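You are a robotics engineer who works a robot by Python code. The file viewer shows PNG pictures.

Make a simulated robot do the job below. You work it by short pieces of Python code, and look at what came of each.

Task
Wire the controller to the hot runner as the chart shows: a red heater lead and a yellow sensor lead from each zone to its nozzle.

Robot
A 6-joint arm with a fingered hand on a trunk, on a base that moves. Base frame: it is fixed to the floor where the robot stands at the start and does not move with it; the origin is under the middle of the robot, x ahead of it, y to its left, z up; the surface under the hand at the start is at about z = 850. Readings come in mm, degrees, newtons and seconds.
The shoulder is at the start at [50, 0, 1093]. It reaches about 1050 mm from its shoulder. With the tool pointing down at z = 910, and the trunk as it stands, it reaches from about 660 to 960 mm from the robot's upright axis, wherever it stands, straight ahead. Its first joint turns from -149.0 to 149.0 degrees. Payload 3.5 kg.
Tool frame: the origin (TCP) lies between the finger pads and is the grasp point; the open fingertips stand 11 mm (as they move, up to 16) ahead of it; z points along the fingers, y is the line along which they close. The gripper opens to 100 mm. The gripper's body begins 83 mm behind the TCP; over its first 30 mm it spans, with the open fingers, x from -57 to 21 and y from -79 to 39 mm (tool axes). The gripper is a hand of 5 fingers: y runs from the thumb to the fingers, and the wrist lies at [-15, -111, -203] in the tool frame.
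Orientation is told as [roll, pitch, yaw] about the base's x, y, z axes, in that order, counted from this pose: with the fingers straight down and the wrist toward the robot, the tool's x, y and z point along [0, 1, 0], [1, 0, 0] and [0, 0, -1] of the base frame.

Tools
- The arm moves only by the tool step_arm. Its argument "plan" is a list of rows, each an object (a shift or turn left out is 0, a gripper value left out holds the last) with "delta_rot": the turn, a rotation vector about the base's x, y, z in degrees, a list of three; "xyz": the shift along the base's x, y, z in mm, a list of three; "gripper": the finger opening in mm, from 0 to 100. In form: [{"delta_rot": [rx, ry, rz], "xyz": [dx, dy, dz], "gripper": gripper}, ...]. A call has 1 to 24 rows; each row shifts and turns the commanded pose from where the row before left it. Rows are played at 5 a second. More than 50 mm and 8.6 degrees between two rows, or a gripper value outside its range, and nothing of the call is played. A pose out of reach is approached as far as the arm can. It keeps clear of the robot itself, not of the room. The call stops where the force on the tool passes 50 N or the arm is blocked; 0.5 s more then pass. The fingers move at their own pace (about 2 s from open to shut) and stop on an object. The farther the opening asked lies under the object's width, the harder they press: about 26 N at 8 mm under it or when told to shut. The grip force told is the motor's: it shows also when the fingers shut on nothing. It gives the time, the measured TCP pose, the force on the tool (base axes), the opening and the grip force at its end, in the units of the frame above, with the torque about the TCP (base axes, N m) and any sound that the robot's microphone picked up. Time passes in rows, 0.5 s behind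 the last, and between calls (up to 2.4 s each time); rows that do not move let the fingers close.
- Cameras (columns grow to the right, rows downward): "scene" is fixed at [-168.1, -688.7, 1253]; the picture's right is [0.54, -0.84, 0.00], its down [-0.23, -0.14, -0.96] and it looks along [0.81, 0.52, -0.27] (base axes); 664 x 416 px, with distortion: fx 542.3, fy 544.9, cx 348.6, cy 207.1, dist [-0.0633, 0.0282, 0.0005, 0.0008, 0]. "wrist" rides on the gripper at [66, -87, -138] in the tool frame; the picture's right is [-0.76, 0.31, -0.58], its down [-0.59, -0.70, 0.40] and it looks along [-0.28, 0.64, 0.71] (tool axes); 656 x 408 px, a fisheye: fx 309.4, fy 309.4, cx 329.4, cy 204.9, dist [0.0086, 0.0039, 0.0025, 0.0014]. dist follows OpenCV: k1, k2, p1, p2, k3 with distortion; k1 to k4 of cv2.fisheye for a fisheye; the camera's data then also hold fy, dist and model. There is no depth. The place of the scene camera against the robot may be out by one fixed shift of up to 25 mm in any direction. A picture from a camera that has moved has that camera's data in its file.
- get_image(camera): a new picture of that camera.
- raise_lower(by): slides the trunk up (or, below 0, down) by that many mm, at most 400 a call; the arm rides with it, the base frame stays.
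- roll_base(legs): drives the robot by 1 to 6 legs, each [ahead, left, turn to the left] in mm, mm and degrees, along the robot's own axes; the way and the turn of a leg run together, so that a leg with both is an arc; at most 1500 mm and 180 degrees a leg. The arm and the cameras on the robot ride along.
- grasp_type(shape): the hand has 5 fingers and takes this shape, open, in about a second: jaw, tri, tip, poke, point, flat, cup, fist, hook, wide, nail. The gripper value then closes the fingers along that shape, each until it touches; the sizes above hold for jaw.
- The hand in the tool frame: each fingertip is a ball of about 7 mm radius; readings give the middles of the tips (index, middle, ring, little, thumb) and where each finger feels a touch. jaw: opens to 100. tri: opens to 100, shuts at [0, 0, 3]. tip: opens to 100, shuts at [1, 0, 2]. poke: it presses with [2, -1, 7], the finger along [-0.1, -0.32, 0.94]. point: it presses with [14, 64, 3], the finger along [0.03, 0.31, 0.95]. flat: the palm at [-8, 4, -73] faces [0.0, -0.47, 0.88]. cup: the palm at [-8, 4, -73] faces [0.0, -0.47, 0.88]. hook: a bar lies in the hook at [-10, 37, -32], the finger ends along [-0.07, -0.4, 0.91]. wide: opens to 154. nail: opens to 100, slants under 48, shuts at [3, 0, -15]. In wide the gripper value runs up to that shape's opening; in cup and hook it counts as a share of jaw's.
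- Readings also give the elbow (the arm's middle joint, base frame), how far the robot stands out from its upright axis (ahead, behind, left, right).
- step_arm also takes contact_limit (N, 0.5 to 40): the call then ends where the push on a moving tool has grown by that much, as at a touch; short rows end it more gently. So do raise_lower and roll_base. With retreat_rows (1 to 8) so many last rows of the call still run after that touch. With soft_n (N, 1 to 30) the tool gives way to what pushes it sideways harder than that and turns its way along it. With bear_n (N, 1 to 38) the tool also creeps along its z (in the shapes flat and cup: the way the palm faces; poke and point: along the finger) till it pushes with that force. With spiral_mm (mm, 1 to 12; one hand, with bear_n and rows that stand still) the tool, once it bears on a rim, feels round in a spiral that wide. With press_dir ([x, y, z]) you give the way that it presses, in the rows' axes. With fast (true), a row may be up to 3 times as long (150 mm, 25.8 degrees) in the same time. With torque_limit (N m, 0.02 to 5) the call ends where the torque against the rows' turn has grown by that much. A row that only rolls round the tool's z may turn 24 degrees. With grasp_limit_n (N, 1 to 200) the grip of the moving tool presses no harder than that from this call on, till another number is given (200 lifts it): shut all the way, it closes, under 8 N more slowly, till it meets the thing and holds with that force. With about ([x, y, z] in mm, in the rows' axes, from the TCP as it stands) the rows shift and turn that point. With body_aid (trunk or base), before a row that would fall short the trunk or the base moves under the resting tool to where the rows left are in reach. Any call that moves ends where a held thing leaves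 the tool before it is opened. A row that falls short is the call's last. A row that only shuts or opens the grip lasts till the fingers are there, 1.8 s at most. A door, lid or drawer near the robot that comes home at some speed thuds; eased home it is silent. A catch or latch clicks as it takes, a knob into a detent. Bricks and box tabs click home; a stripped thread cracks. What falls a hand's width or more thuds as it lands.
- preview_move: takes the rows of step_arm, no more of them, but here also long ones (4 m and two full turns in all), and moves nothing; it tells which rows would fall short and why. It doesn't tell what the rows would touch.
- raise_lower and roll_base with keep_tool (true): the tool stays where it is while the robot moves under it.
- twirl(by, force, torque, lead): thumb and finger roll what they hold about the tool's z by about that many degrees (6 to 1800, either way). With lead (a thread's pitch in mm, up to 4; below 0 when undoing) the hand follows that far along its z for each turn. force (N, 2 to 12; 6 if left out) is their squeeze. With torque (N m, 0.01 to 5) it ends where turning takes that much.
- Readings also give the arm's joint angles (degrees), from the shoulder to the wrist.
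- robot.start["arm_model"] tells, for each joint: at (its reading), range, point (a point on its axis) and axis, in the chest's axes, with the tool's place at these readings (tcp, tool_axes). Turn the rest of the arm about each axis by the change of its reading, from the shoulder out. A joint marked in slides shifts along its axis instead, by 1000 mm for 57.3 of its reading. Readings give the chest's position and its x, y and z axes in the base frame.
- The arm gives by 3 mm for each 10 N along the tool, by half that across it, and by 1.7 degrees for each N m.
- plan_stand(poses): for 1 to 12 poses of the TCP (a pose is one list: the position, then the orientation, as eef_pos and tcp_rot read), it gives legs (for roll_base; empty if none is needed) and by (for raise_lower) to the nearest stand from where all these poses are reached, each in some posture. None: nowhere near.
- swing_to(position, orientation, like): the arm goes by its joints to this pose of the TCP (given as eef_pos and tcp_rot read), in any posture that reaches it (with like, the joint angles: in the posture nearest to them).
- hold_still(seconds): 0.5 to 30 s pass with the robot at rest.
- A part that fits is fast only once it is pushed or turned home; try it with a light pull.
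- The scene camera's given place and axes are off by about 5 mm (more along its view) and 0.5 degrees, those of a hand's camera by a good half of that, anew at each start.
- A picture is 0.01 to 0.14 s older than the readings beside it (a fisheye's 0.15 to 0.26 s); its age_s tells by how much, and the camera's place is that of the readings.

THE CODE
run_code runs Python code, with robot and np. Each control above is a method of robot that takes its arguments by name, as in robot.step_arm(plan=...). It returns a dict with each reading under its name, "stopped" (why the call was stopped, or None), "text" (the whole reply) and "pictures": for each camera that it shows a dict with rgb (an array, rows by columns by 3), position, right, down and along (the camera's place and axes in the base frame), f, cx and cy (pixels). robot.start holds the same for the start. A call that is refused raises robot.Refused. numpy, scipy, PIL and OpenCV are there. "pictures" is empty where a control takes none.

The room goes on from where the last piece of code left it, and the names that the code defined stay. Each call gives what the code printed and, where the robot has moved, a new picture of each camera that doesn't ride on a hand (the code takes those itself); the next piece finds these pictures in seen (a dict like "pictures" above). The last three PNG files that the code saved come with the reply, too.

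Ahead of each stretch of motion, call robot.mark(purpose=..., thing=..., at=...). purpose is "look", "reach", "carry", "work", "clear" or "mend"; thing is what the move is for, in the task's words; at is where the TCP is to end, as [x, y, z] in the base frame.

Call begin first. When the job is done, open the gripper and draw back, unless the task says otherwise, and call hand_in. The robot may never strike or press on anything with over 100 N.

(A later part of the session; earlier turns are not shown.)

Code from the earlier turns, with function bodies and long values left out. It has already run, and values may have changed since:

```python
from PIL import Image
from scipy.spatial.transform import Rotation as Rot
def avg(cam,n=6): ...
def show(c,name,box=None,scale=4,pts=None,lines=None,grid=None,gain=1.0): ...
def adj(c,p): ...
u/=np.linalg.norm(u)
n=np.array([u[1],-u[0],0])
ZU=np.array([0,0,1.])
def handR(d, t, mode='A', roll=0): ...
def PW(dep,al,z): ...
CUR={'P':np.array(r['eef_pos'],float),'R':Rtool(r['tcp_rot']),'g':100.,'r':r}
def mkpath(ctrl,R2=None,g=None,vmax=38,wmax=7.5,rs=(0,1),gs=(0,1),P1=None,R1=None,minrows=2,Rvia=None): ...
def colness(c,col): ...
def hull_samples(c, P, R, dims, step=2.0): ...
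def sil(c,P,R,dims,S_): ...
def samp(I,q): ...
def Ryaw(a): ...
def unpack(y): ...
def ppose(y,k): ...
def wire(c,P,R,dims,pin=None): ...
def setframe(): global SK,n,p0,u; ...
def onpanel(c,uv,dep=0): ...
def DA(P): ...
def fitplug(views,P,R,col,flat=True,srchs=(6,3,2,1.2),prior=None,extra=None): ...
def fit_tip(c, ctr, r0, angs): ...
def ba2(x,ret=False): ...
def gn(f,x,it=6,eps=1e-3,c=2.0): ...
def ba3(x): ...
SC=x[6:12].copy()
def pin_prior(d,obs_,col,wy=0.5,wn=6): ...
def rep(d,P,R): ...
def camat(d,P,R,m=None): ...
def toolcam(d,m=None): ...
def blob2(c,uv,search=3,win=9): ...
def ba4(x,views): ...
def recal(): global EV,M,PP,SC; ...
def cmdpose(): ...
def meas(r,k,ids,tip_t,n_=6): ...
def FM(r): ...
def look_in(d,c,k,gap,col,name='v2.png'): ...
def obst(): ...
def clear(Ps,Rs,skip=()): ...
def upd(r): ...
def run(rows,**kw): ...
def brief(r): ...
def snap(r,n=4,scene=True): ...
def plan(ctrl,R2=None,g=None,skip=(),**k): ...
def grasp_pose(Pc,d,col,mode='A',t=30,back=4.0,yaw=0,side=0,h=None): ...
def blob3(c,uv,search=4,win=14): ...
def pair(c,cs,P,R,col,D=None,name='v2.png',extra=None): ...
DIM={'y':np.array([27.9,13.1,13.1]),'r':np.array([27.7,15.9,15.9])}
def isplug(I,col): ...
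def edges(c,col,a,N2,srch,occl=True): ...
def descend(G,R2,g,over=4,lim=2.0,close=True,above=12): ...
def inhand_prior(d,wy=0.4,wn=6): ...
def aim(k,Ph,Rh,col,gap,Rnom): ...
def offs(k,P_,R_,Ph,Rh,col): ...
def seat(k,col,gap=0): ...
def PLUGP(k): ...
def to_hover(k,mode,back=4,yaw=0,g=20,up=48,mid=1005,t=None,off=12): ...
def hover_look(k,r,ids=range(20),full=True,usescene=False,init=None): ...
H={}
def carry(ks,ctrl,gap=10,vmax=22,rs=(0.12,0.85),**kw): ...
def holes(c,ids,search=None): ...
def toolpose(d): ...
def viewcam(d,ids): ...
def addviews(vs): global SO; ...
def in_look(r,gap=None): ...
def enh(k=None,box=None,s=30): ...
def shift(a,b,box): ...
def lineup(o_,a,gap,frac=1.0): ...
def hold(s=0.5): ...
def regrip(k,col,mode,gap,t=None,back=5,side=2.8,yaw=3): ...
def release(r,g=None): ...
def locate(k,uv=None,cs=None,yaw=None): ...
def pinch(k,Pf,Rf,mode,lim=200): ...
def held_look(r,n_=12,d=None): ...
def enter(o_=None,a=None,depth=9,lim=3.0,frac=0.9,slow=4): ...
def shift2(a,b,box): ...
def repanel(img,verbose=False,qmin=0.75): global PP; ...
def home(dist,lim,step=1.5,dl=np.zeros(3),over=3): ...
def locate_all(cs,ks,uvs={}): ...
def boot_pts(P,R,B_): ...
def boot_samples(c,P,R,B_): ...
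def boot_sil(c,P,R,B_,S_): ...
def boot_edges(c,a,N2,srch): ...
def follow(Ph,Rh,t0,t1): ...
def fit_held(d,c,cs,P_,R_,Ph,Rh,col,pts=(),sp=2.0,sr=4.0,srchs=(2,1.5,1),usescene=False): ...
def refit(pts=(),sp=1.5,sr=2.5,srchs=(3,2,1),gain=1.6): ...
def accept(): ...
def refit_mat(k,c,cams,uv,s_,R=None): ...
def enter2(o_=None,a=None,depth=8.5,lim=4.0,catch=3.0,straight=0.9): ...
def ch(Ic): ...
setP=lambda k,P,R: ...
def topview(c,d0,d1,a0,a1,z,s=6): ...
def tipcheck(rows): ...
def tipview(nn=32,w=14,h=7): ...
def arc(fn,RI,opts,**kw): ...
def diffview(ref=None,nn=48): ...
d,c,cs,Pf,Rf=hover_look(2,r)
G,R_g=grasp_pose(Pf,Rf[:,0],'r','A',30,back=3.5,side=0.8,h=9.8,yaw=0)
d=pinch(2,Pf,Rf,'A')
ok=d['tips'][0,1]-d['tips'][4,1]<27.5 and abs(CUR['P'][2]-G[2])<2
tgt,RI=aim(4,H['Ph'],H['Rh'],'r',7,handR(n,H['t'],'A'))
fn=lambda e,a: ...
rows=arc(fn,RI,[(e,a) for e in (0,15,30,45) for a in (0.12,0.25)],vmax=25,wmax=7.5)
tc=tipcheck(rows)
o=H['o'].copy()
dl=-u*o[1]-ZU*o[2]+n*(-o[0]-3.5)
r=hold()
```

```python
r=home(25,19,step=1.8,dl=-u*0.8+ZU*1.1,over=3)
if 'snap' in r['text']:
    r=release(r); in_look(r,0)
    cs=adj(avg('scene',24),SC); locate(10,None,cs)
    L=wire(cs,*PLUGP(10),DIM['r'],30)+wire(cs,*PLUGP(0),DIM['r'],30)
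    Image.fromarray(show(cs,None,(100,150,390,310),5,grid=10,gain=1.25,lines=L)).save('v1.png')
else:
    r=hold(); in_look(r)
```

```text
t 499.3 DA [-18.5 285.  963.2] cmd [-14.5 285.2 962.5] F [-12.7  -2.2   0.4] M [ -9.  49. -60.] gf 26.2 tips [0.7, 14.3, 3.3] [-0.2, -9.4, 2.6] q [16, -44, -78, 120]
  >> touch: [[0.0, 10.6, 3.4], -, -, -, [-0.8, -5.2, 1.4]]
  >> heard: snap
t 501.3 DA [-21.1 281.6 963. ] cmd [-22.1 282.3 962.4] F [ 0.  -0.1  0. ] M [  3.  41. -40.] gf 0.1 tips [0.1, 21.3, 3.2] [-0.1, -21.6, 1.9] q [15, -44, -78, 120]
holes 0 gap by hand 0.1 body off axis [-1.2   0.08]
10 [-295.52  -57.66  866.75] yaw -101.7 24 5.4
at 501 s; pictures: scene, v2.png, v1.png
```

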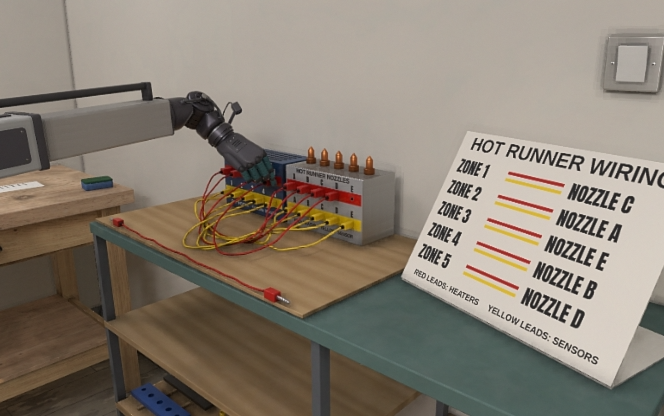

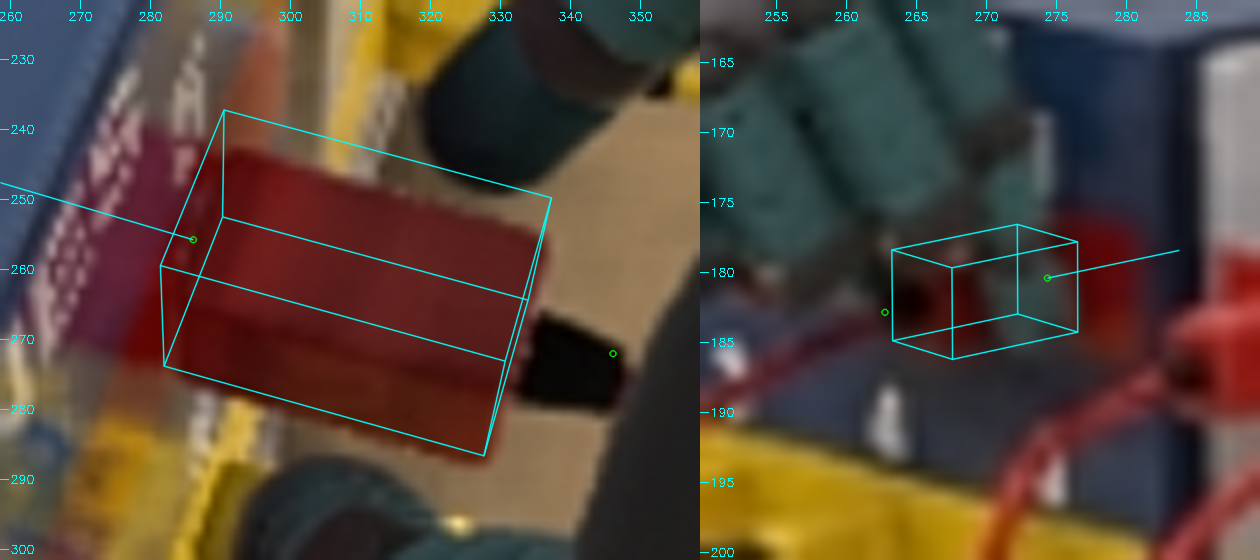

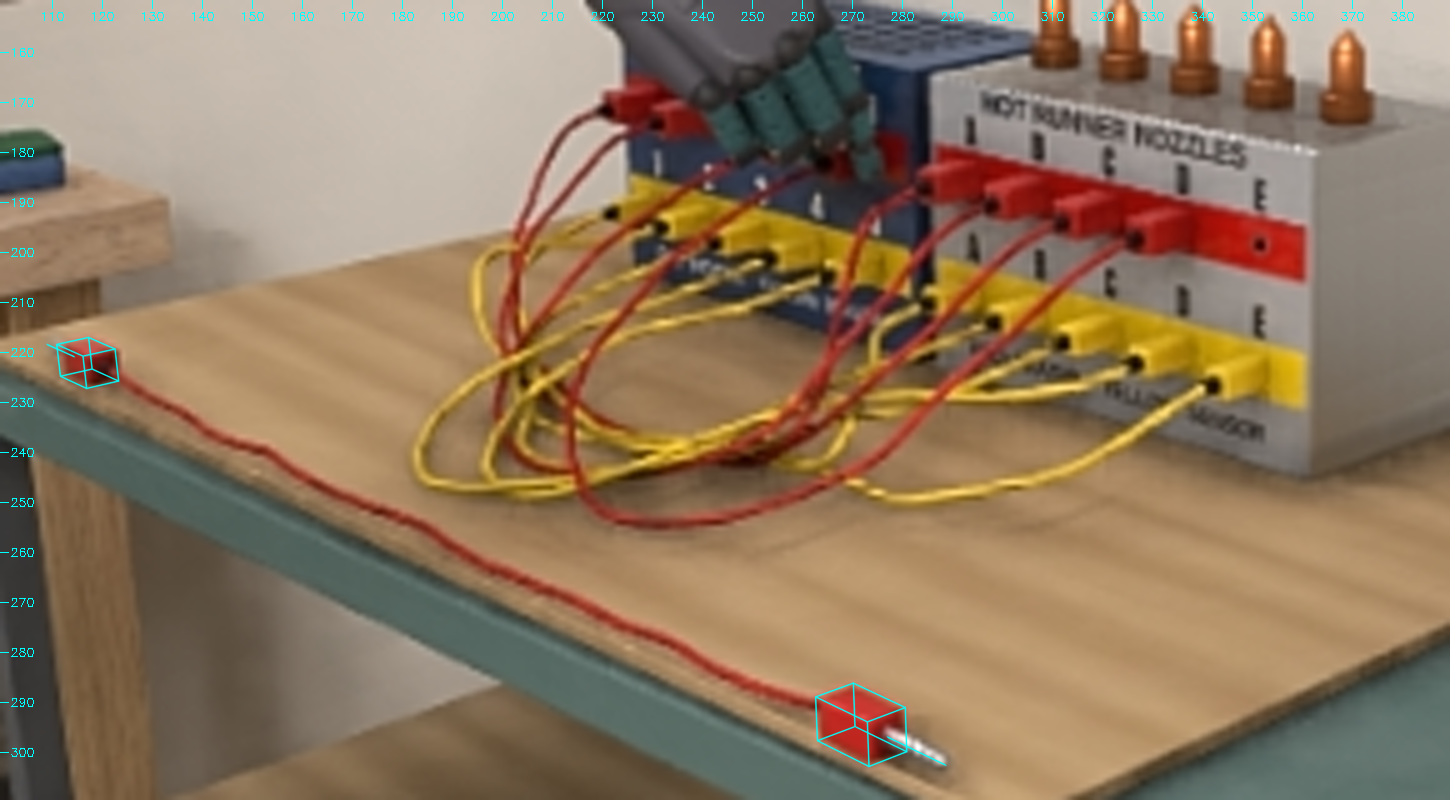

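```python
def reach(P,R):
    row={'xyz':(P-CUR['P']).tolist(),'delta_rot':np.degrees(Rot.from_matrix(R@CUR['R'].T).as_rotvec()).tolist()}
    t=robot.preview_move(plan=[row])['text'].split('\nfingertips')[0]; return 'ok' if 'every row' in t else t[:140]
Pc,Rc=PLUGP(0)
for yw in (0,):
    G,R=grasp_pose(Pc,Rc[:,0],'r','A',30,3.5,yw,0.8,9.8)
    for dn in (0,-5,-10,-15): print('L',dn,reach(G+n*dn,R))
    print('hover',reach(G+ZU*50+n*4-u*10,R),reach(G+ZU*50-n*6-u*14,R))
Pc,Rc=PLUGP(10)
G,R=grasp_pose(Pc,Rc[:,0],'r','B',40,3.5,2,1,9.4)
for du in (0,15,30,45): print('R',du,reach(G+u*du,R))
G,R=aim(9,np.array([-2,1,6.4]),np.stack([[-.766,0,.643],[0,1,0],[-.643,0,-.766]],1),'r',-37,handR(n,40,'B')); print('E',reach(G,R),reach(G+n*5,R))
```

```text
L 0 ok
L -5 ok
L -10 would fall short: row 1 (row 1: joint 3 at its end (1 is at the shoulder); short by 12.0 mm and 3.0 degrees; the last pose is in reach with 
L -15 would fall short: row 1 (row 1: joint 3 at its end (1 is at the shoulder); short by 35.0 mm and 9.0 degrees; the last pose is in reach with 
hover ok would fall short: row 1 (row 1: joint 3 at its end (1 is at the shoulder); short by 22.0 mm and 6.0 degrees; the last pose is in reach with 
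R 0 ok
R 15 ok
R 30 ok
R 45 ok
E would fall short: row 1 (row 1: joint 3 at its end (1 is at the shoulder); short by 165.0 mm and 115.0 degrees; another posture of the arm r would fall short: row 1 (row 1: joint 3 at its end (1 is at the shoulder); short by 168.0 mm and 117.0 degrees; another posture of the arm r
at 501 s; pictures: scene
```

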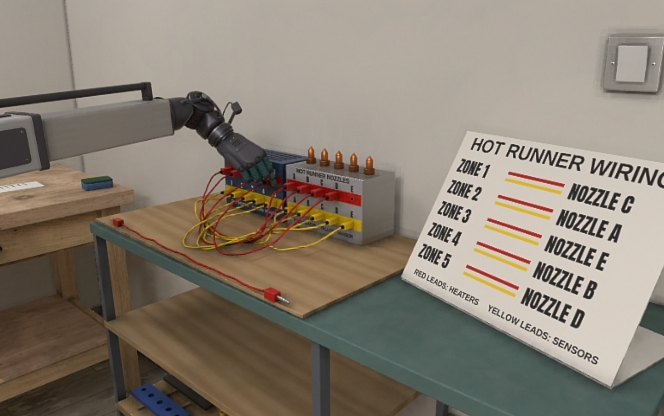

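```python
Pc,Rc=PLUGP(0); G,R_g=grasp_pose(Pc,Rc[:,0],'r','A',30,3.5,0,0.8,9.8); hov=G+ZU*45+n*2-u*10
w1=CUR['P']-CUR['R'][:,2]*80
fn=lambda e,a:([w1,PW(-130,360,1020),PW(-240+e,520,985),hov+ZU*30+n*8+u*6,hov],(a,0.85))
rows=arc(fn,R_g,[(e,a) for e in (0,20,40) for a in (0.12,)],vmax=40,wmax=8)
for row in rows[len(rows)//3:]: row['gripper']=23.
robot.mark(purpose='reach',thing='left plug of the last red heater lead',at=G.tolist())
r=run(rows+[{}]); d,c,cs,Pf,Rf=hover_look(0,r)
```

```text
(0, 0.12) 16 rows {'box': (9.3, 0, 1), 'p3': (-0.6, 0, 10), 'p4': (-0.5, 0, 0)} [[-22.0, 282.0, 962.0], [-75.0, 314.0, 1003.0], [-125.0, 365.0, 1006.0], [-172.0, 417.0, 996.0], [-220.0, 467.0, 978.0], [-279.0, 510.0, 932.0]]
t 504.9 DA [-287.   508.7  916.2] cmd [-286.8  507.9  916.8] F [0.1 0.  0.4] M [ 25. -26.  20.] gf 0.1 tips [0.6, 18.8, 4.3] [-0.2, -19.2, 3.3] q [0, 18, -46, 18]
plug [-290.76  522.76  866.75] moved [-2.74  0.07  0.37] cost 2.0 39
at 505 s; pictures: scene, v1.png
```

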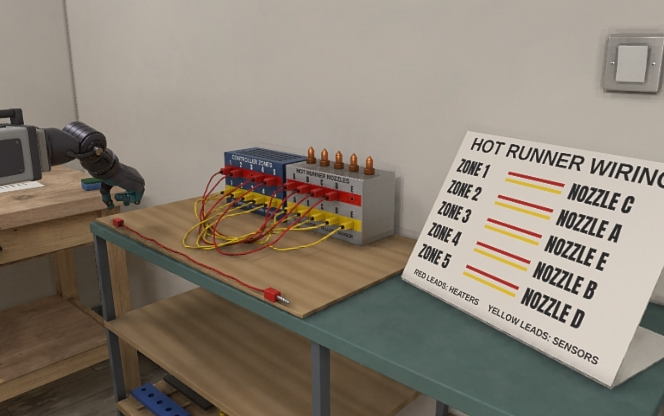

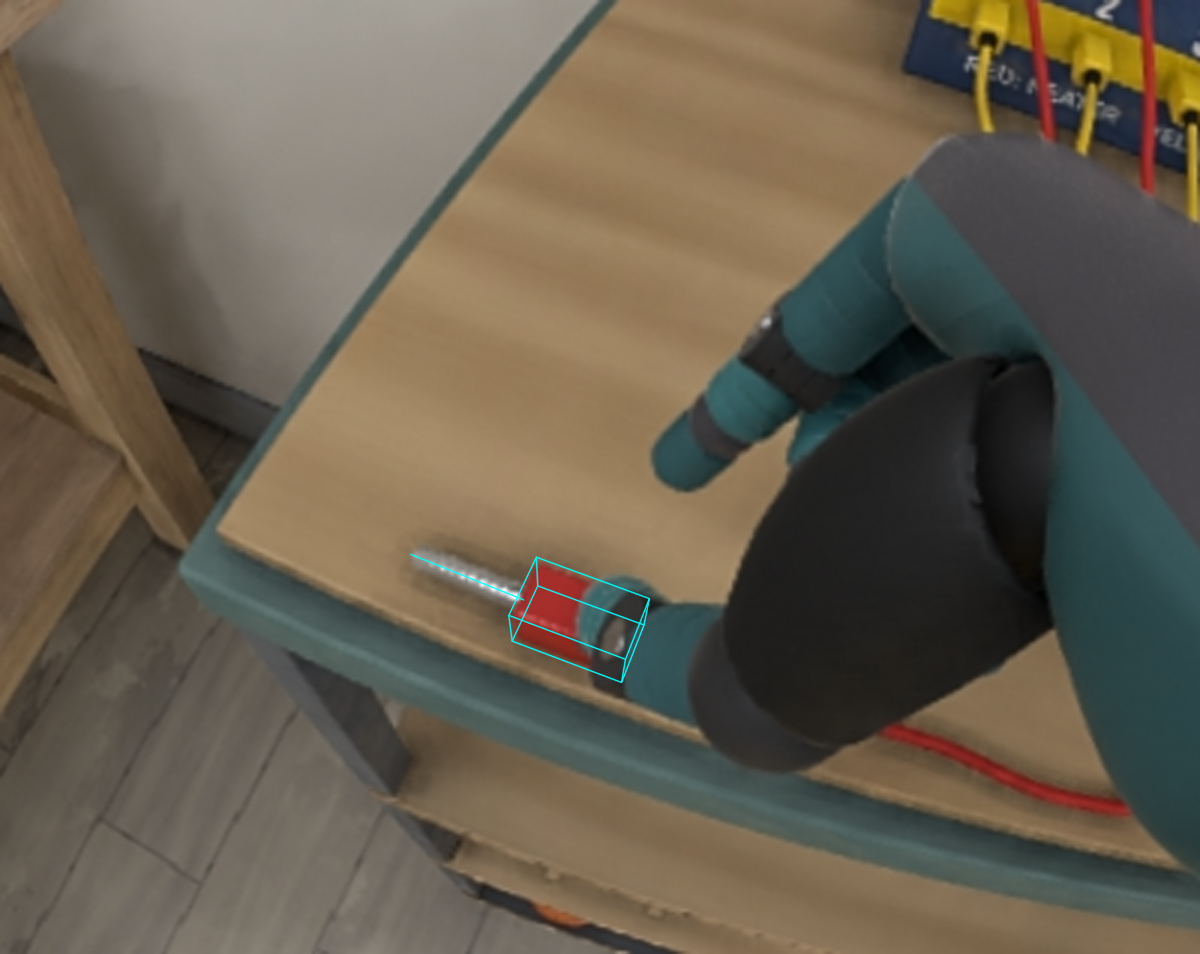

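```python
G,R_g=grasp_pose(Pf,Rf[:,0],'r','A',30,back=3.5,side=0.0,h=9.8,yaw=0)
rows,Ps,Rs=mkpath([G+ZU*28,G+ZU*12],R_g,None,vmax=8,wmax=2); rows+=[{'xyz':[0,0,-4.5]}]*2+[{'xyz':[0,0,-1.1]}]*3
t=robot.preview_move(plan=rows)['text'].split('\nfingertips')[0]; print(t[:200])
if 'every row' in t:
    r=run(rows,contact_limit=3.0); print(DA(CUR['P'])-DA(G))
    d=pinch(0,Pf,Rf,'A')
    ct=toolcam(d); Image.fromarray(show(ct,None,(210,200,410,350),5,lines=wire(ct,H['Ph'],H['Rh'],DIM['r'],30),gain=1.3,grid=10)).save('v1.png')
    tgt,RI=aim(2,H['Ph'],H['Rh'],'r',7,handR(n,H['t'],'A')); H['k']=2
    fn=lambda e,a:([CUR['P']+ZU*45+n*10+u*5,PW(-200+e,520,965),PW(-140+e,390,995),tgt-n*45+ZU*8,tgt],(a,0.8))
    rows=arc(fn,RI,[(e,a) for e in (0,15) for a in (0.2,0.3,0.4)],vmax=25,wmax=7.5)
    tc=tipcheck(rows); print(tc[::2].tolist(),tc[:,0].max())
```

```text
every row is in reach
t 507.9 DA [-292.2  517.6  871.6] cmd [-290.5  517.8  870.8] F [-0.3 -0.1 -0.3] M [-31.   5. -30.] gf 0.1 tips [0.6, 18.8, 4.3] [-0.2, -19.2, 3.3] q [0, 19, -41, 17]
[ 0.2   0.12 -0.59]
t 509.5 DA [-292.2  517.6  871.7] cmd [-290.9  517.7  871. ] F [-0.4 -0.  -0. ] M [ -5. -31.  20.] gf 26.1 tips [0.8, 13.5, 3.5] [-0.3, -10.1, 2.1] q [0, 19, -41, 17]
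  >> touch: [[0.9, 10.3, 3.0], -, -, -, [-0.2, -4.3, 1.6]]
plug in tool [4.51 1.49 4.36] pitch up 30.8 yaw vs n 7.4 roll 4.1
  cost 5.2 edges 40 0 ptres [] step [ 1.9 -0.5 -1.9  4.1 -0.9 -0.1]
(0, 0.2) 19 rows {'p1': (16.2, 19, 1), 'mat': (14.2, 0, 10)} [[-291.0, 518.0, 871.0], [-257.0, 512.0, 918.0], [-222.0, 491.0, 943.0], [-189.0, 464.0, 959.0], [-157.0, 433.0, 970.0], [-124.0, 401.0, 973.0], [-68.0, 372.0, 962.0]]
[[-288.0, 568.0, 879.0], [-257.0, 561.0, 916.0], [-222.0, 547.0, 934.0], [-188.0, 527.0, 947.0], [-156.0, 501.0, 958.0], [-126.0, 471.0, 965.0], [-99.0, 438.0, 970.0], [-74.0, 405.0, 971.0], [-40.0, 376.0, 967.0], [-7.0, 370.0, 959.0]] -7.0
at 510 s; pictures: scene, v1.png
```

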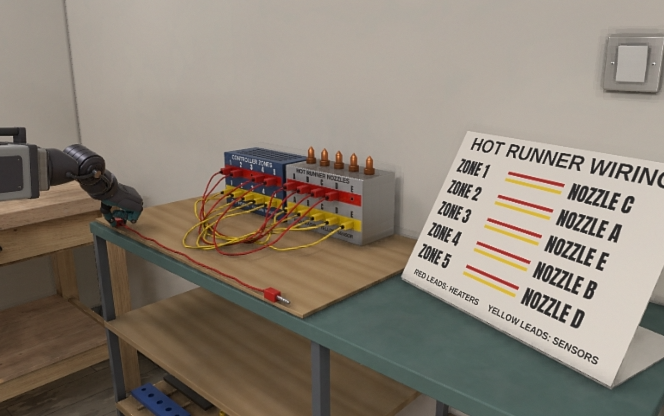

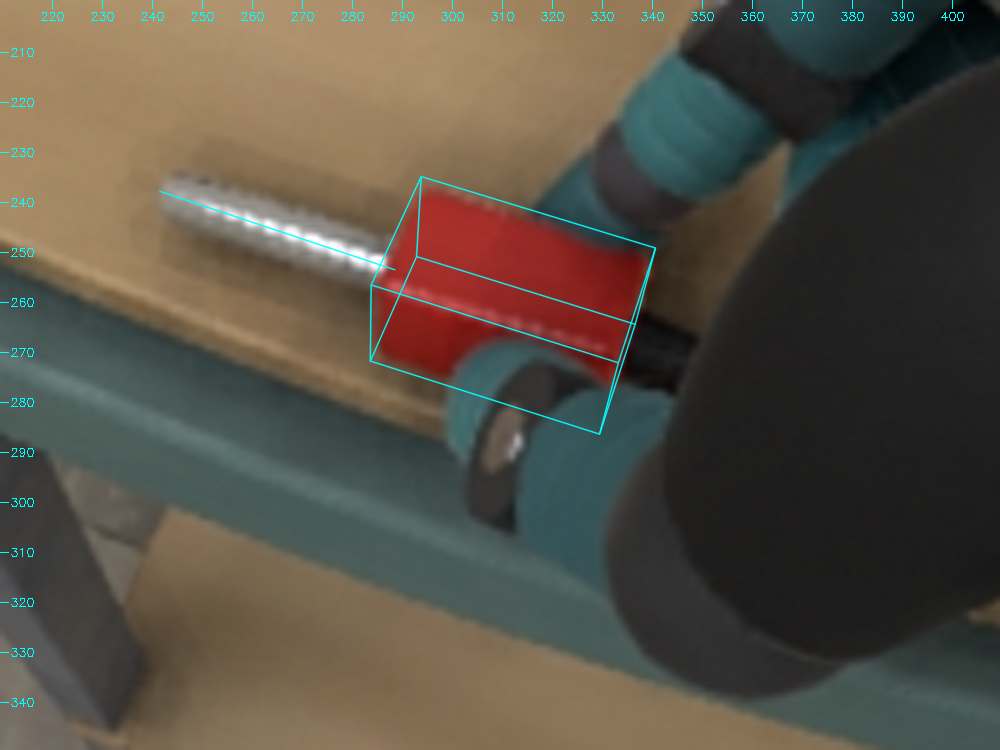

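```python
robot.mark(purpose='carry',thing='red heater plug to zone 3',at=tgt.tolist())
r=run(rows+[{}]); held_look(r,20); refit(); tipview()
```

```text
t 513.9 DA [-57.2 371.4 959.4] cmd [-56.8 371.3 959.9] F [ 0.9 -1.4 -0.7] M [ 25. -26. -20.] gf 25.8 tips [0.9, 13.0, 3.1] [0.6, -11.4, 2.3] q [14, -45, -81, 123]
  >> touch: [[0.8, 9.1, 3.5], -, -, -, [-0.2, -7.4, 1.8]]
holes [(2, [-0.1, 0.1])] true-cmd [-0.35 -1.35 -0.26]
plug in tool [3.97 0.81 5.49] pitch up -0.0 yaw vs n 1.9 roll -3.6
  cost 13.9 edges 41 0 ptres [] step [-0.3  0.  -1.6 -0.1  0.2  4.4]
tip-hole [-7.09  0.79 -1.67] axis yaw/pitch [ 1.93 -0.  ]
  scene tip [248.7  175.93] wrist tip [239.95 241.88]
[[251.1189459157457, 174.88419437947914], [247.93981700319458, 175.50099149909443], [248.6637387875424, 174.3042280619597], [250.9600405934034, 170.97481834718073]]
at 514 s; pictures: scene, v2.png, v1.png
```

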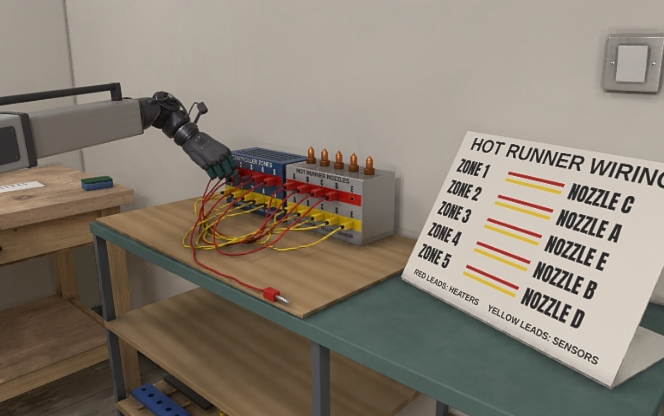

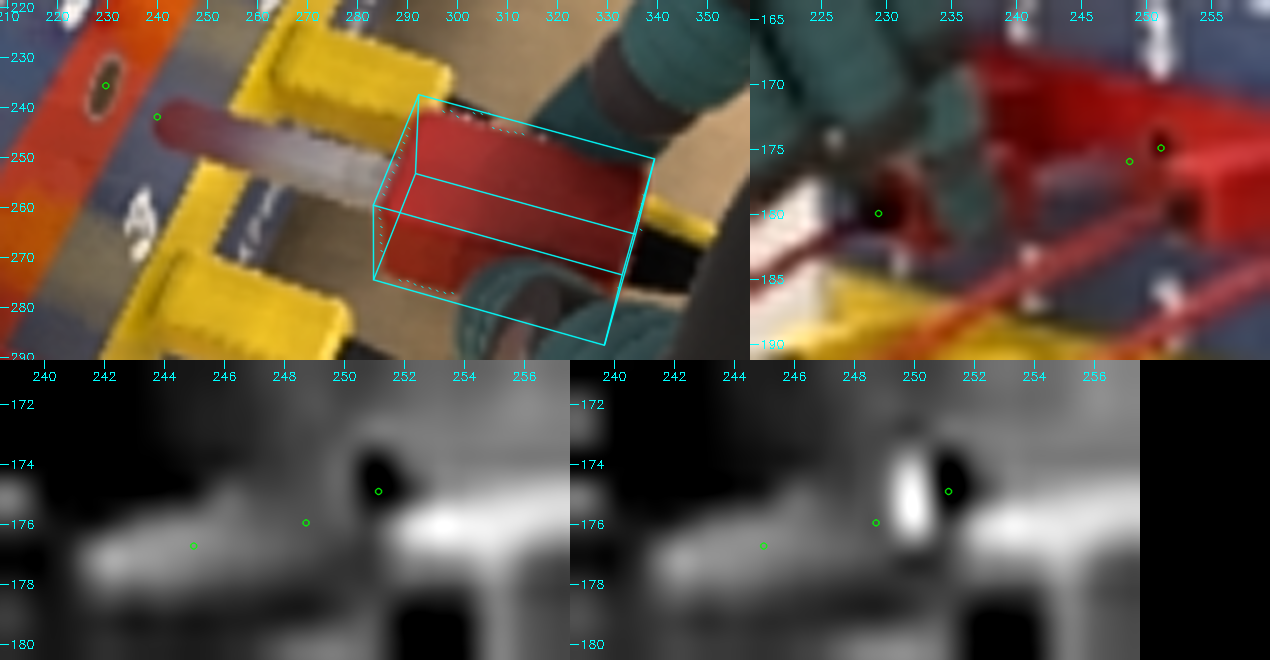

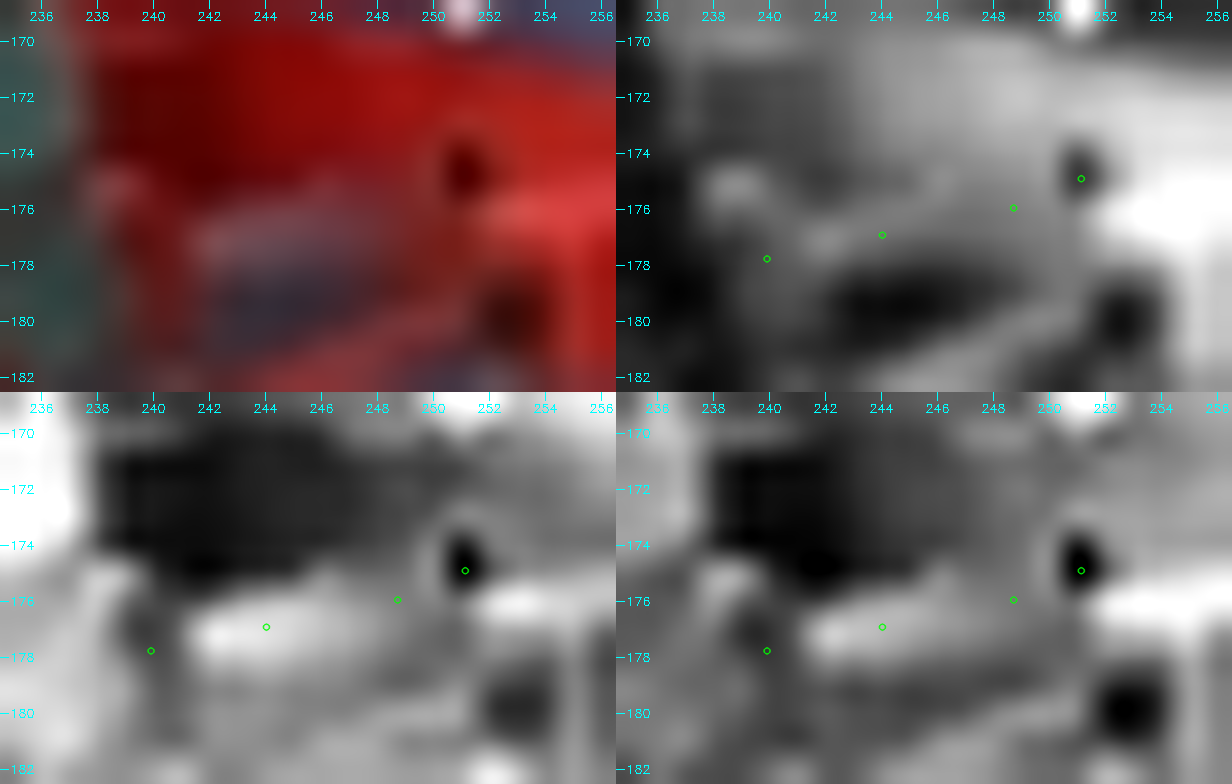

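```python
refit([('w','tip',(239.4,242.4),.5),('s','tip',(248.7,175.95),.3)])
o=H['o'].copy(); r=enter2(o,depth=13,lim=4.5); r=hold(); in_look(r)
```

```text
plug in tool [3.99 0.82 5.45] pitch up -0.0 yaw vs n 2.4 roll -3.3
  cost 14.0 edges 41 0 ptres [[0.3, -0.1], [-0.1, -0.1]] step [-0.3  0.  -1.5 -0.4  0.3  4.9]
tip-hole [-7.11  1.15 -1.63] axis yaw/pitch [ 2.42 -0.01]
  scene tip [248.61 175.89] wrist tip [239.71 242.33]
t 516.9 DA [-37.7 371.  963. ] cmd [-38.  371.7 961.2] F [-2.1 -0.2  0. ] M [  3. -20.  40.] gf 25.7 tips [0.9, 13.0, 3.1] [-0.1, -12.3, 1.6] q [15, -45, -81, 123]
  >> touch: [[0.3, 9.6, 2.2], -, -, -, [-0.1, -7.0, 2.2]]
  >> stopped in row 11: the force on the tool changed by as much as was asked; the commanded pose now lies on the r
t 517.5 DA [-37.6 371.2 963. ] cmd [-38.  371.7 961.2] F [-2.5  0.  -0.9] M [-13.  18.  20.] gf 25.7 tips [0.9, 13.0, 3.1] [-0.1, -12.3, 1.6] q [15, -45, -81, 123]
  >> touch: [[0.7, 8.9, 3.0], -, -, -, [0.3, -6.8, 2.7]]
holes 0 gap by hand 17.1 body off axis [0.76 1.14]
at 517 s; pictures: scene, v2.png
```

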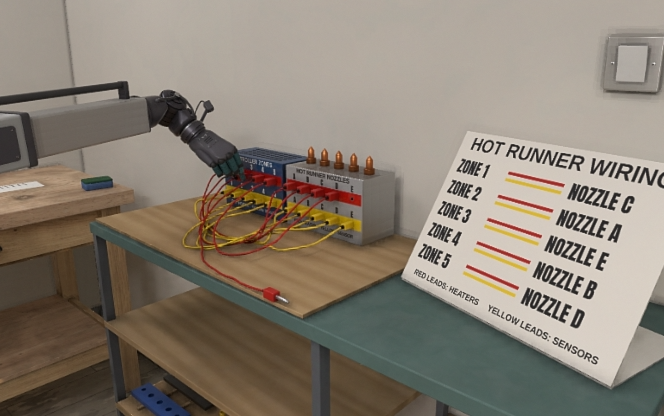

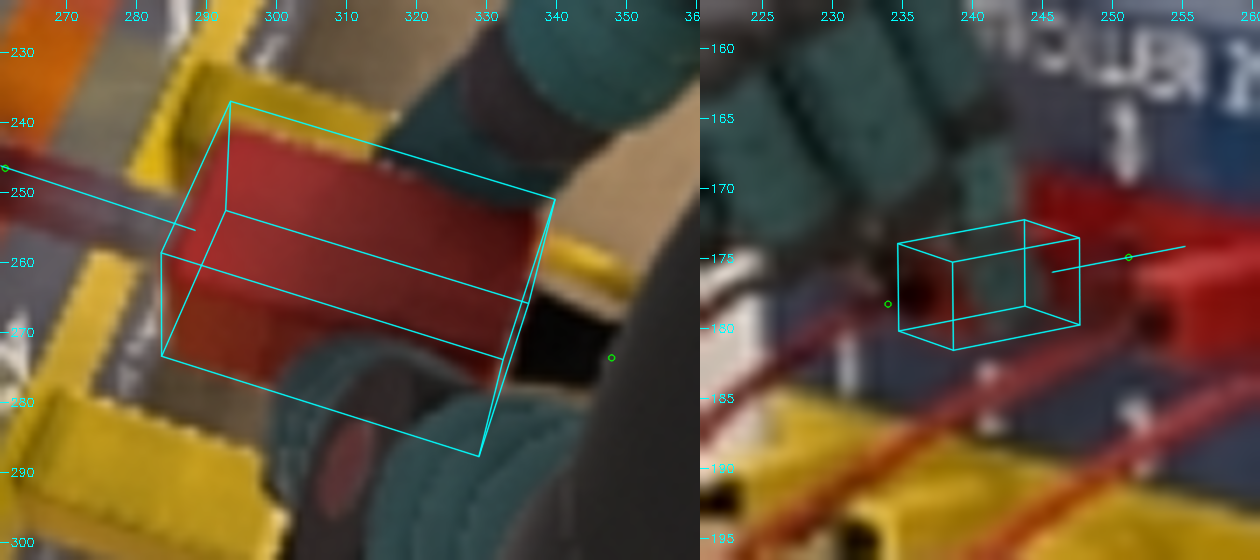

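```python
r=home(23.5,19,step=1.8,dl=u*1.2-ZU*0.4,over=6)
if 'snap' in r['text']:
    r=release(r,g=24); in_look(r,0)
    cs=adj(avg('scene',24),SC); locate_all(cs,[10])
else:
    r=hold(); in_look(r)
```

```text
t 520.5 DA [-18.9 373.  962.4] cmd [-14.5 372.8 960.8] F [-13.2   1.   -1.5] M [  28.   15. -100.] gf 26.1 tips [0.9, 13.0, 3.1] [0.7, -11.7, 2.2] q [16, -45, -81, 123]
  >> touch: [[0.3, 9.6, 3.8], -, -, -, [0.2, -7.2, 1.4]]
  >> heard: snap
t 522.3 DA [-22.4 371.8 961.7] cmd [-22.4 371.4 960.4] F [-0.  -0.5 -0.6] M [ 12.  -8. -20.] gf 0.1 tips [-0.3, 19.2, 3.9] [-0.7, -21.5, 2.7] q [16, -45, -81, 123]
holes 0 gap by hand 1.7 body off axis [ 0.95 -0.36]
10 [-295.39  -55.16  866.75] yaw -101.9 24 6.4
at 522 s; pictures: scene, v2.png, v1.png
```

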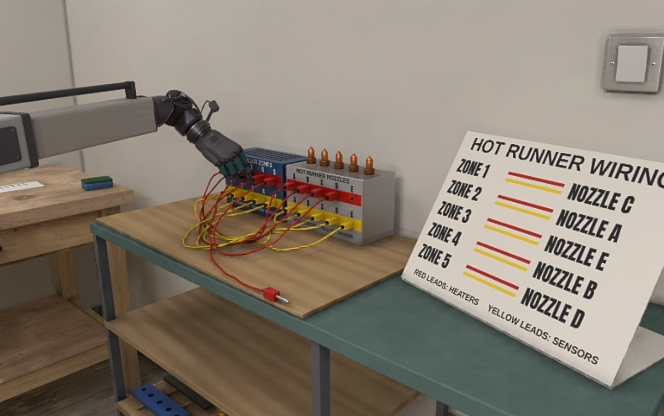

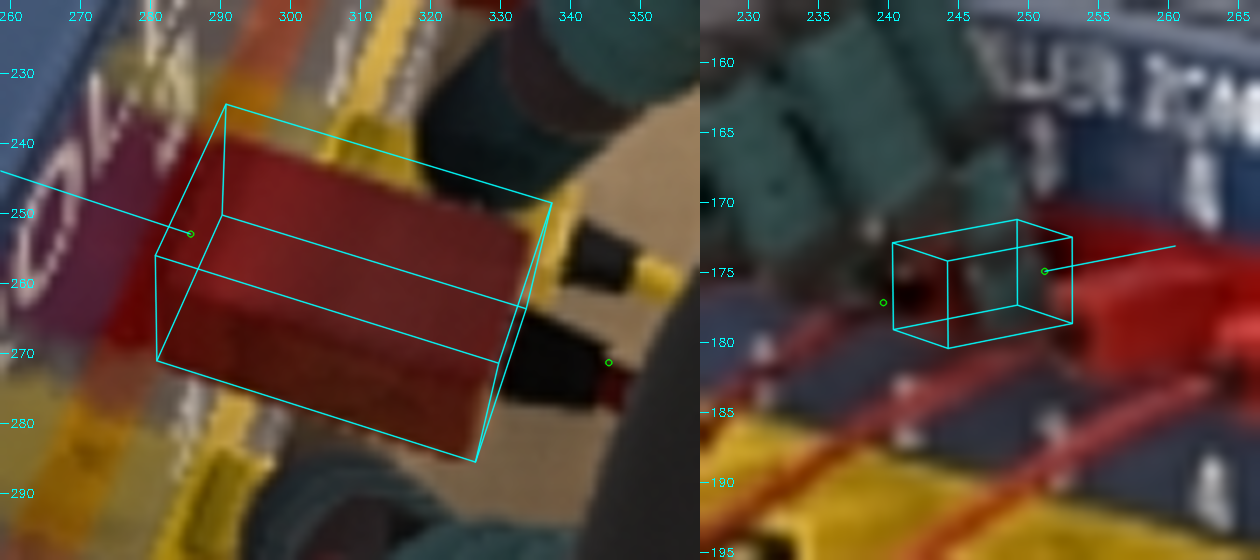

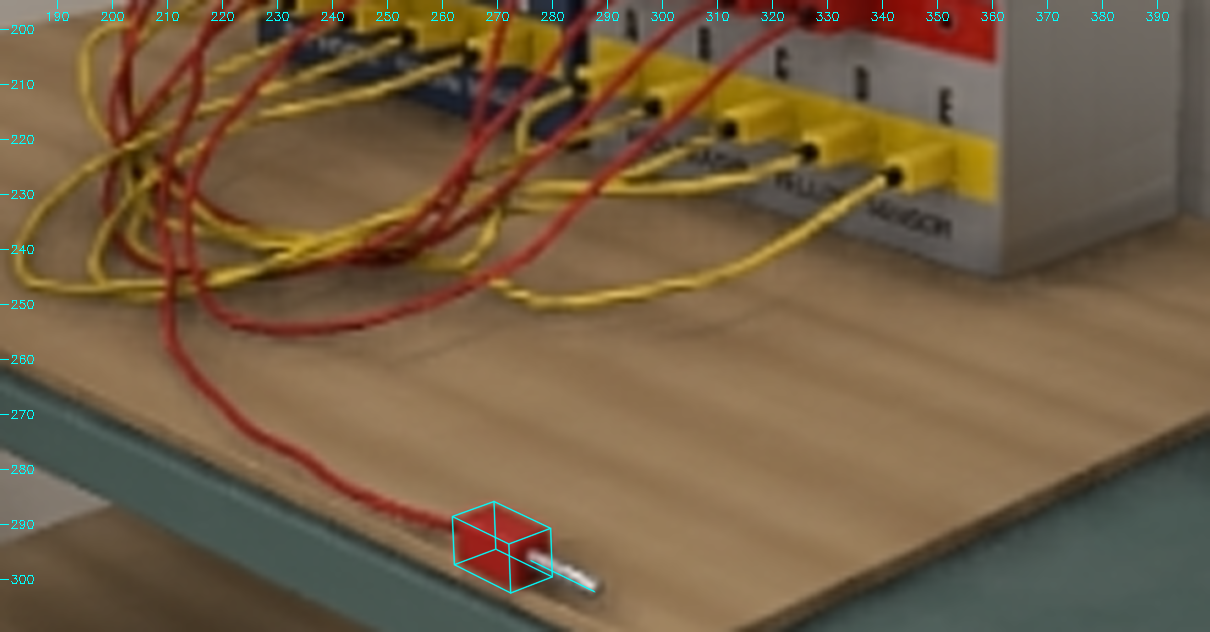

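```python
Pc,Rc=PLUGP(10); G,R_g=grasp_pose(Pc,Rc[:,0],'r','B',42,4,2); hov=G+ZU*42+n*3
w1=CUR['P']-CUR['R'][:,2]*85
fn=lambda e,a:([w1,PW(-130,240,1030),PW(-215+e,-30,1000),hov+ZU*35+n*10,hov],(a,0.9))
rows=arc(fn,R_g,[(e,a) for e in (0,20,40) for a in (0.1,)],vmax=45,wmax=8)
for row in rows[len(rows)//3:]: row['gripper']=25.
robot.mark(purpose='reach',thing='right plug of the last red heater lead',at=G.tolist())
r=run(rows+[{}]); d,c,cs,Pf,Rf=hover_look(10,r,usescene=True)
for t_ in (40,42,45):
    Rh_=handR(n,t_,'B'); Ge=SK[9]-n*(13.85+5.5)+ZU*3.2; print(t_,[reach(Ge+n*e,Rh_)[:90] for e in (0,6,10)])
```

```text
(0, 0.1) 18 rows {'box': (10.2, 0, 1), 'p1': (-1.4, 0, 10), 'p3': (13.2, 1, 0), 'p2': (0.3, 0, 0)} [[-22.0, 371.0, 960.0], [-75.0, 321.0, 1007.0], [-118.0, 240.0, 1013.0], [-157.0, 157.0, 1007.0], [-198.0, 75.0, 992.0], [-242.0, -1.0, 967.0], [-292.0, -49.0, 913.0]]
t 527.2 DA [-293.5  -47.7  912.4] cmd [-292.1  -48.8  913.7] F [0.2 0.7 0.2] M [-41.   3. -10.] gf 0.0 tips [0.2, 19.7, 4.8] [-0.1, -20.3, 2.7] q [1, -26, -39, -23]
plug [-293.74  -56.01  866.75] moved [ 1.47 -1.12 -0.13] cost 37.0 83
40 ['ok', 'ok', 'ok']
42 ['ok', 'ok', 'ok']
45 ['ok', 'ok', 'ok']
at 527 s; pictures: scene, v1.png
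```

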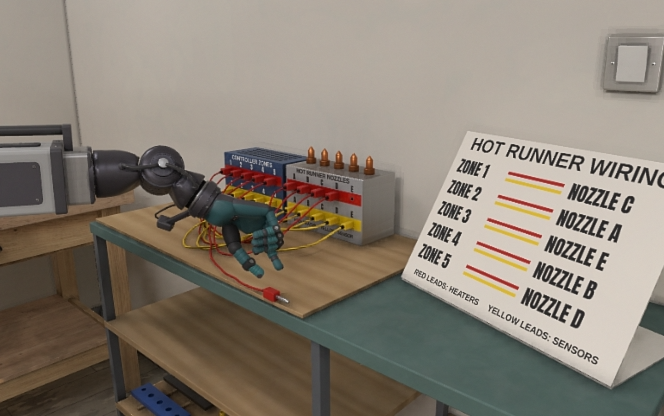

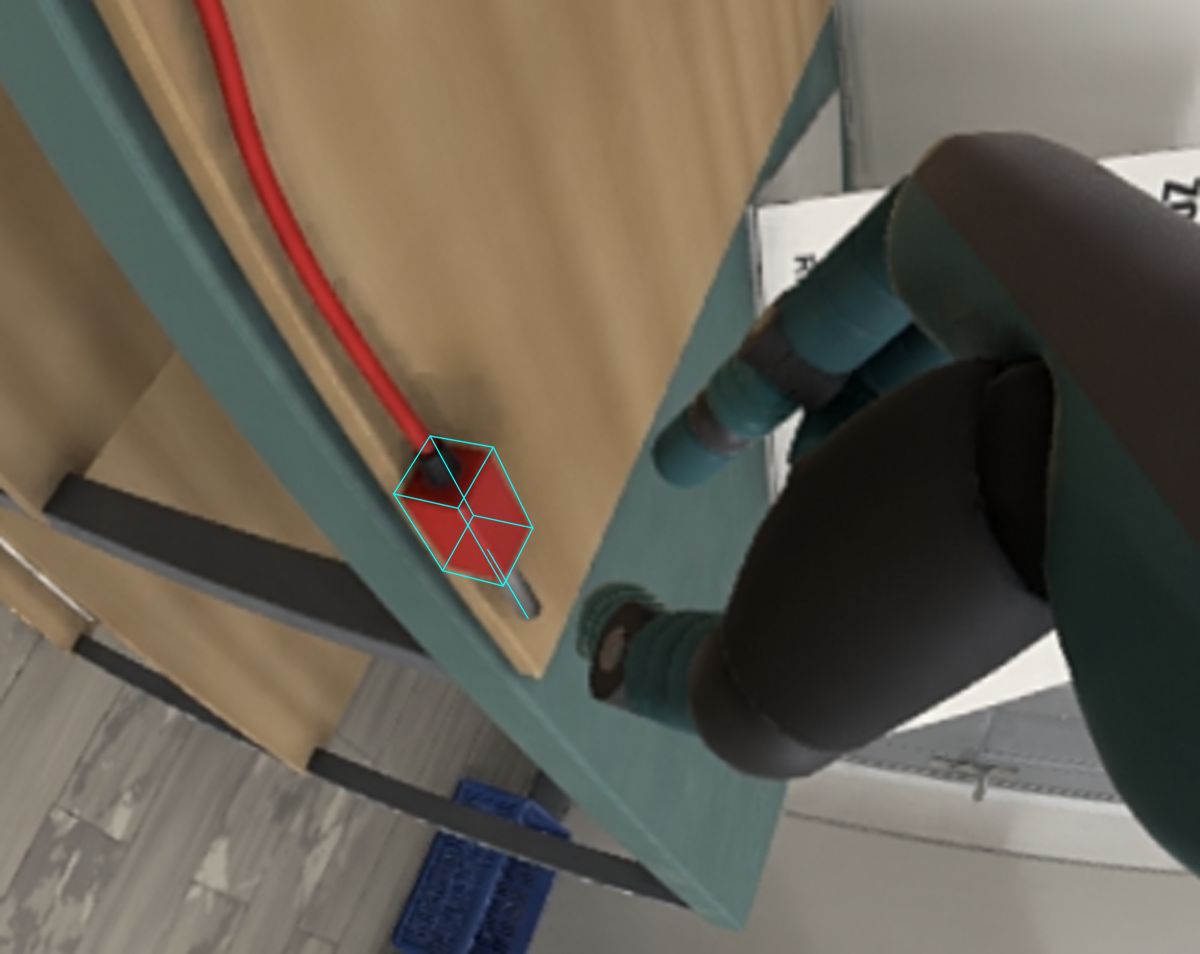

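```python
REF2=avg('scene',40)['rgb'].astype(float); repanel(REF2)
G,R_g=grasp_pose(Pf,Rf[:,0],'r','B',41,back=3.5,side=-0.3,h=9.4,yaw=4)
rows,Ps,Rs=mkpath([G+ZU*26,G+ZU*12],R_g,None,vmax=8,wmax=2); rows+=[{'xyz':[0,0,-4.5]}]*2+[{'xyz':[0,0,-1.1]}]*3
t=robot.preview_move(plan=rows)['text'].split('\nfingertips')[0]; print(t[:200]); assert 'every row' in t
r=run(rows,contact_limit=2.5)
d=pinch(10,Pf,Ryaw(3)@Rf,'B'); H['k']=9; print(H['Ph'],H['t'])
ok=22<d['tips'][0,1]-d['tips'][4,1]<27.5 and abs(CUR['P'][2]-G[2])<2
tgt,RI=aim(9,H['Ph'],H['Rh'],'r',7,handR(n,H['t'],'B'))
fn=lambda e,a:([CUR['P']+ZU*45+n*15,PW(-250+e,-30,940),PW(-180+e,28,962),tgt-n*45+ZU*2,tgt],(a,0.8))
rows=arc(fn,RI,[(e,a) for e in (0,15,30) for a in (0.15,0.25,0.35)],vmax=25,wmax=7.5)
tc=tipcheck(rows); print(tc[:,0].max())
if ok:
    robot.mark(purpose='carry',thing='red heater plug to nozzle E',at=tgt.tolist())
    r=run(rows+[{}]); held_look(r,24); refit(sr=4,srchs=(4,3,2,1)); tipview(48)
```

```text
board moved n,u,yaw [ 3.45 -0.09 -0.21] 6 patches, cost 22.6
every row is in reach
t 530.1 DA [-294.8  -50.2  869.2] cmd [-293.9  -50.3  870.1] F [ 0.5 -0.6  0.3] M [ 15. -28.   0.] gf 0.0 tips [0.2, 19.7, 4.8] [-0.1, -20.3, 2.7] q [1, -24, -34, -25]
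t 531.8 DA [-294.9  -50.3  869.4] cmd [-294.6  -50.1  870.6] F [ 0.3 -0.3  0.3] M [41. -3. 10.] gf 26.1 tips [2.0, 13.9, 3.0] [-0.1, -10.0, 2.7] q [1, -24, -34, -25]
  >> touch: [[0.7, 10.0, 3.0], -, -, -, [0.1, -5.7, 2.8]]
[-2.45  2.25  6.06] 41.00011874369008
(0, 0.15) 17 rows {'mat': (12.1, 0, 10)} [[-295.0, -50.0, 871.0], [-266.0, -38.0, 914.0], [-230.0, -18.0, 936.0], [-190.0, 2.0, 949.0], [-146.0, 17.0, 958.0], [-93.0, 27.0, 962.0]]
-7.0
t 535.9 DA [-57.1  28.  961.5] cmd [-56.1  27.6 961.5] F [-0.6  0.2 -0.7] M [ 21.  -6. -10.] gf 26.4 tips [1.6, 13.8, 3.2] [2.2, -11.4, 1.9] q [16, 51, -80, -134]
  >> touch: [[0.8, 10.4, 2.6], -, -, -, [0.8, -6.1, 2.7]]
holes [] true-cmd [-0.55  0.07 -0.4 ]
plug in tool [-1.23  1.1   5.04] pitch up 3.6 yaw vs n -11.5 roll 0.5
  cost 22.4 edges 13 26 ptres [] step [-0.7  0.2  0.4 -0.6 -3.6 -5.1]
tip-hole [-9.54 -9.93  2.12] axis yaw/pitch [-11.38   3.55]
  scene tip [352.11 199.26] wrist tip [332.27 313.2 ]
[[351.6085784181154, 198.56626280147916], [348.4227684156332, 199.44709185701686], [348.1001279886979, 197.73536905881355], [351.64766203749167, 193.94865798631972]]
at 536 s; pictures: scene, v2.png, v1.png
```

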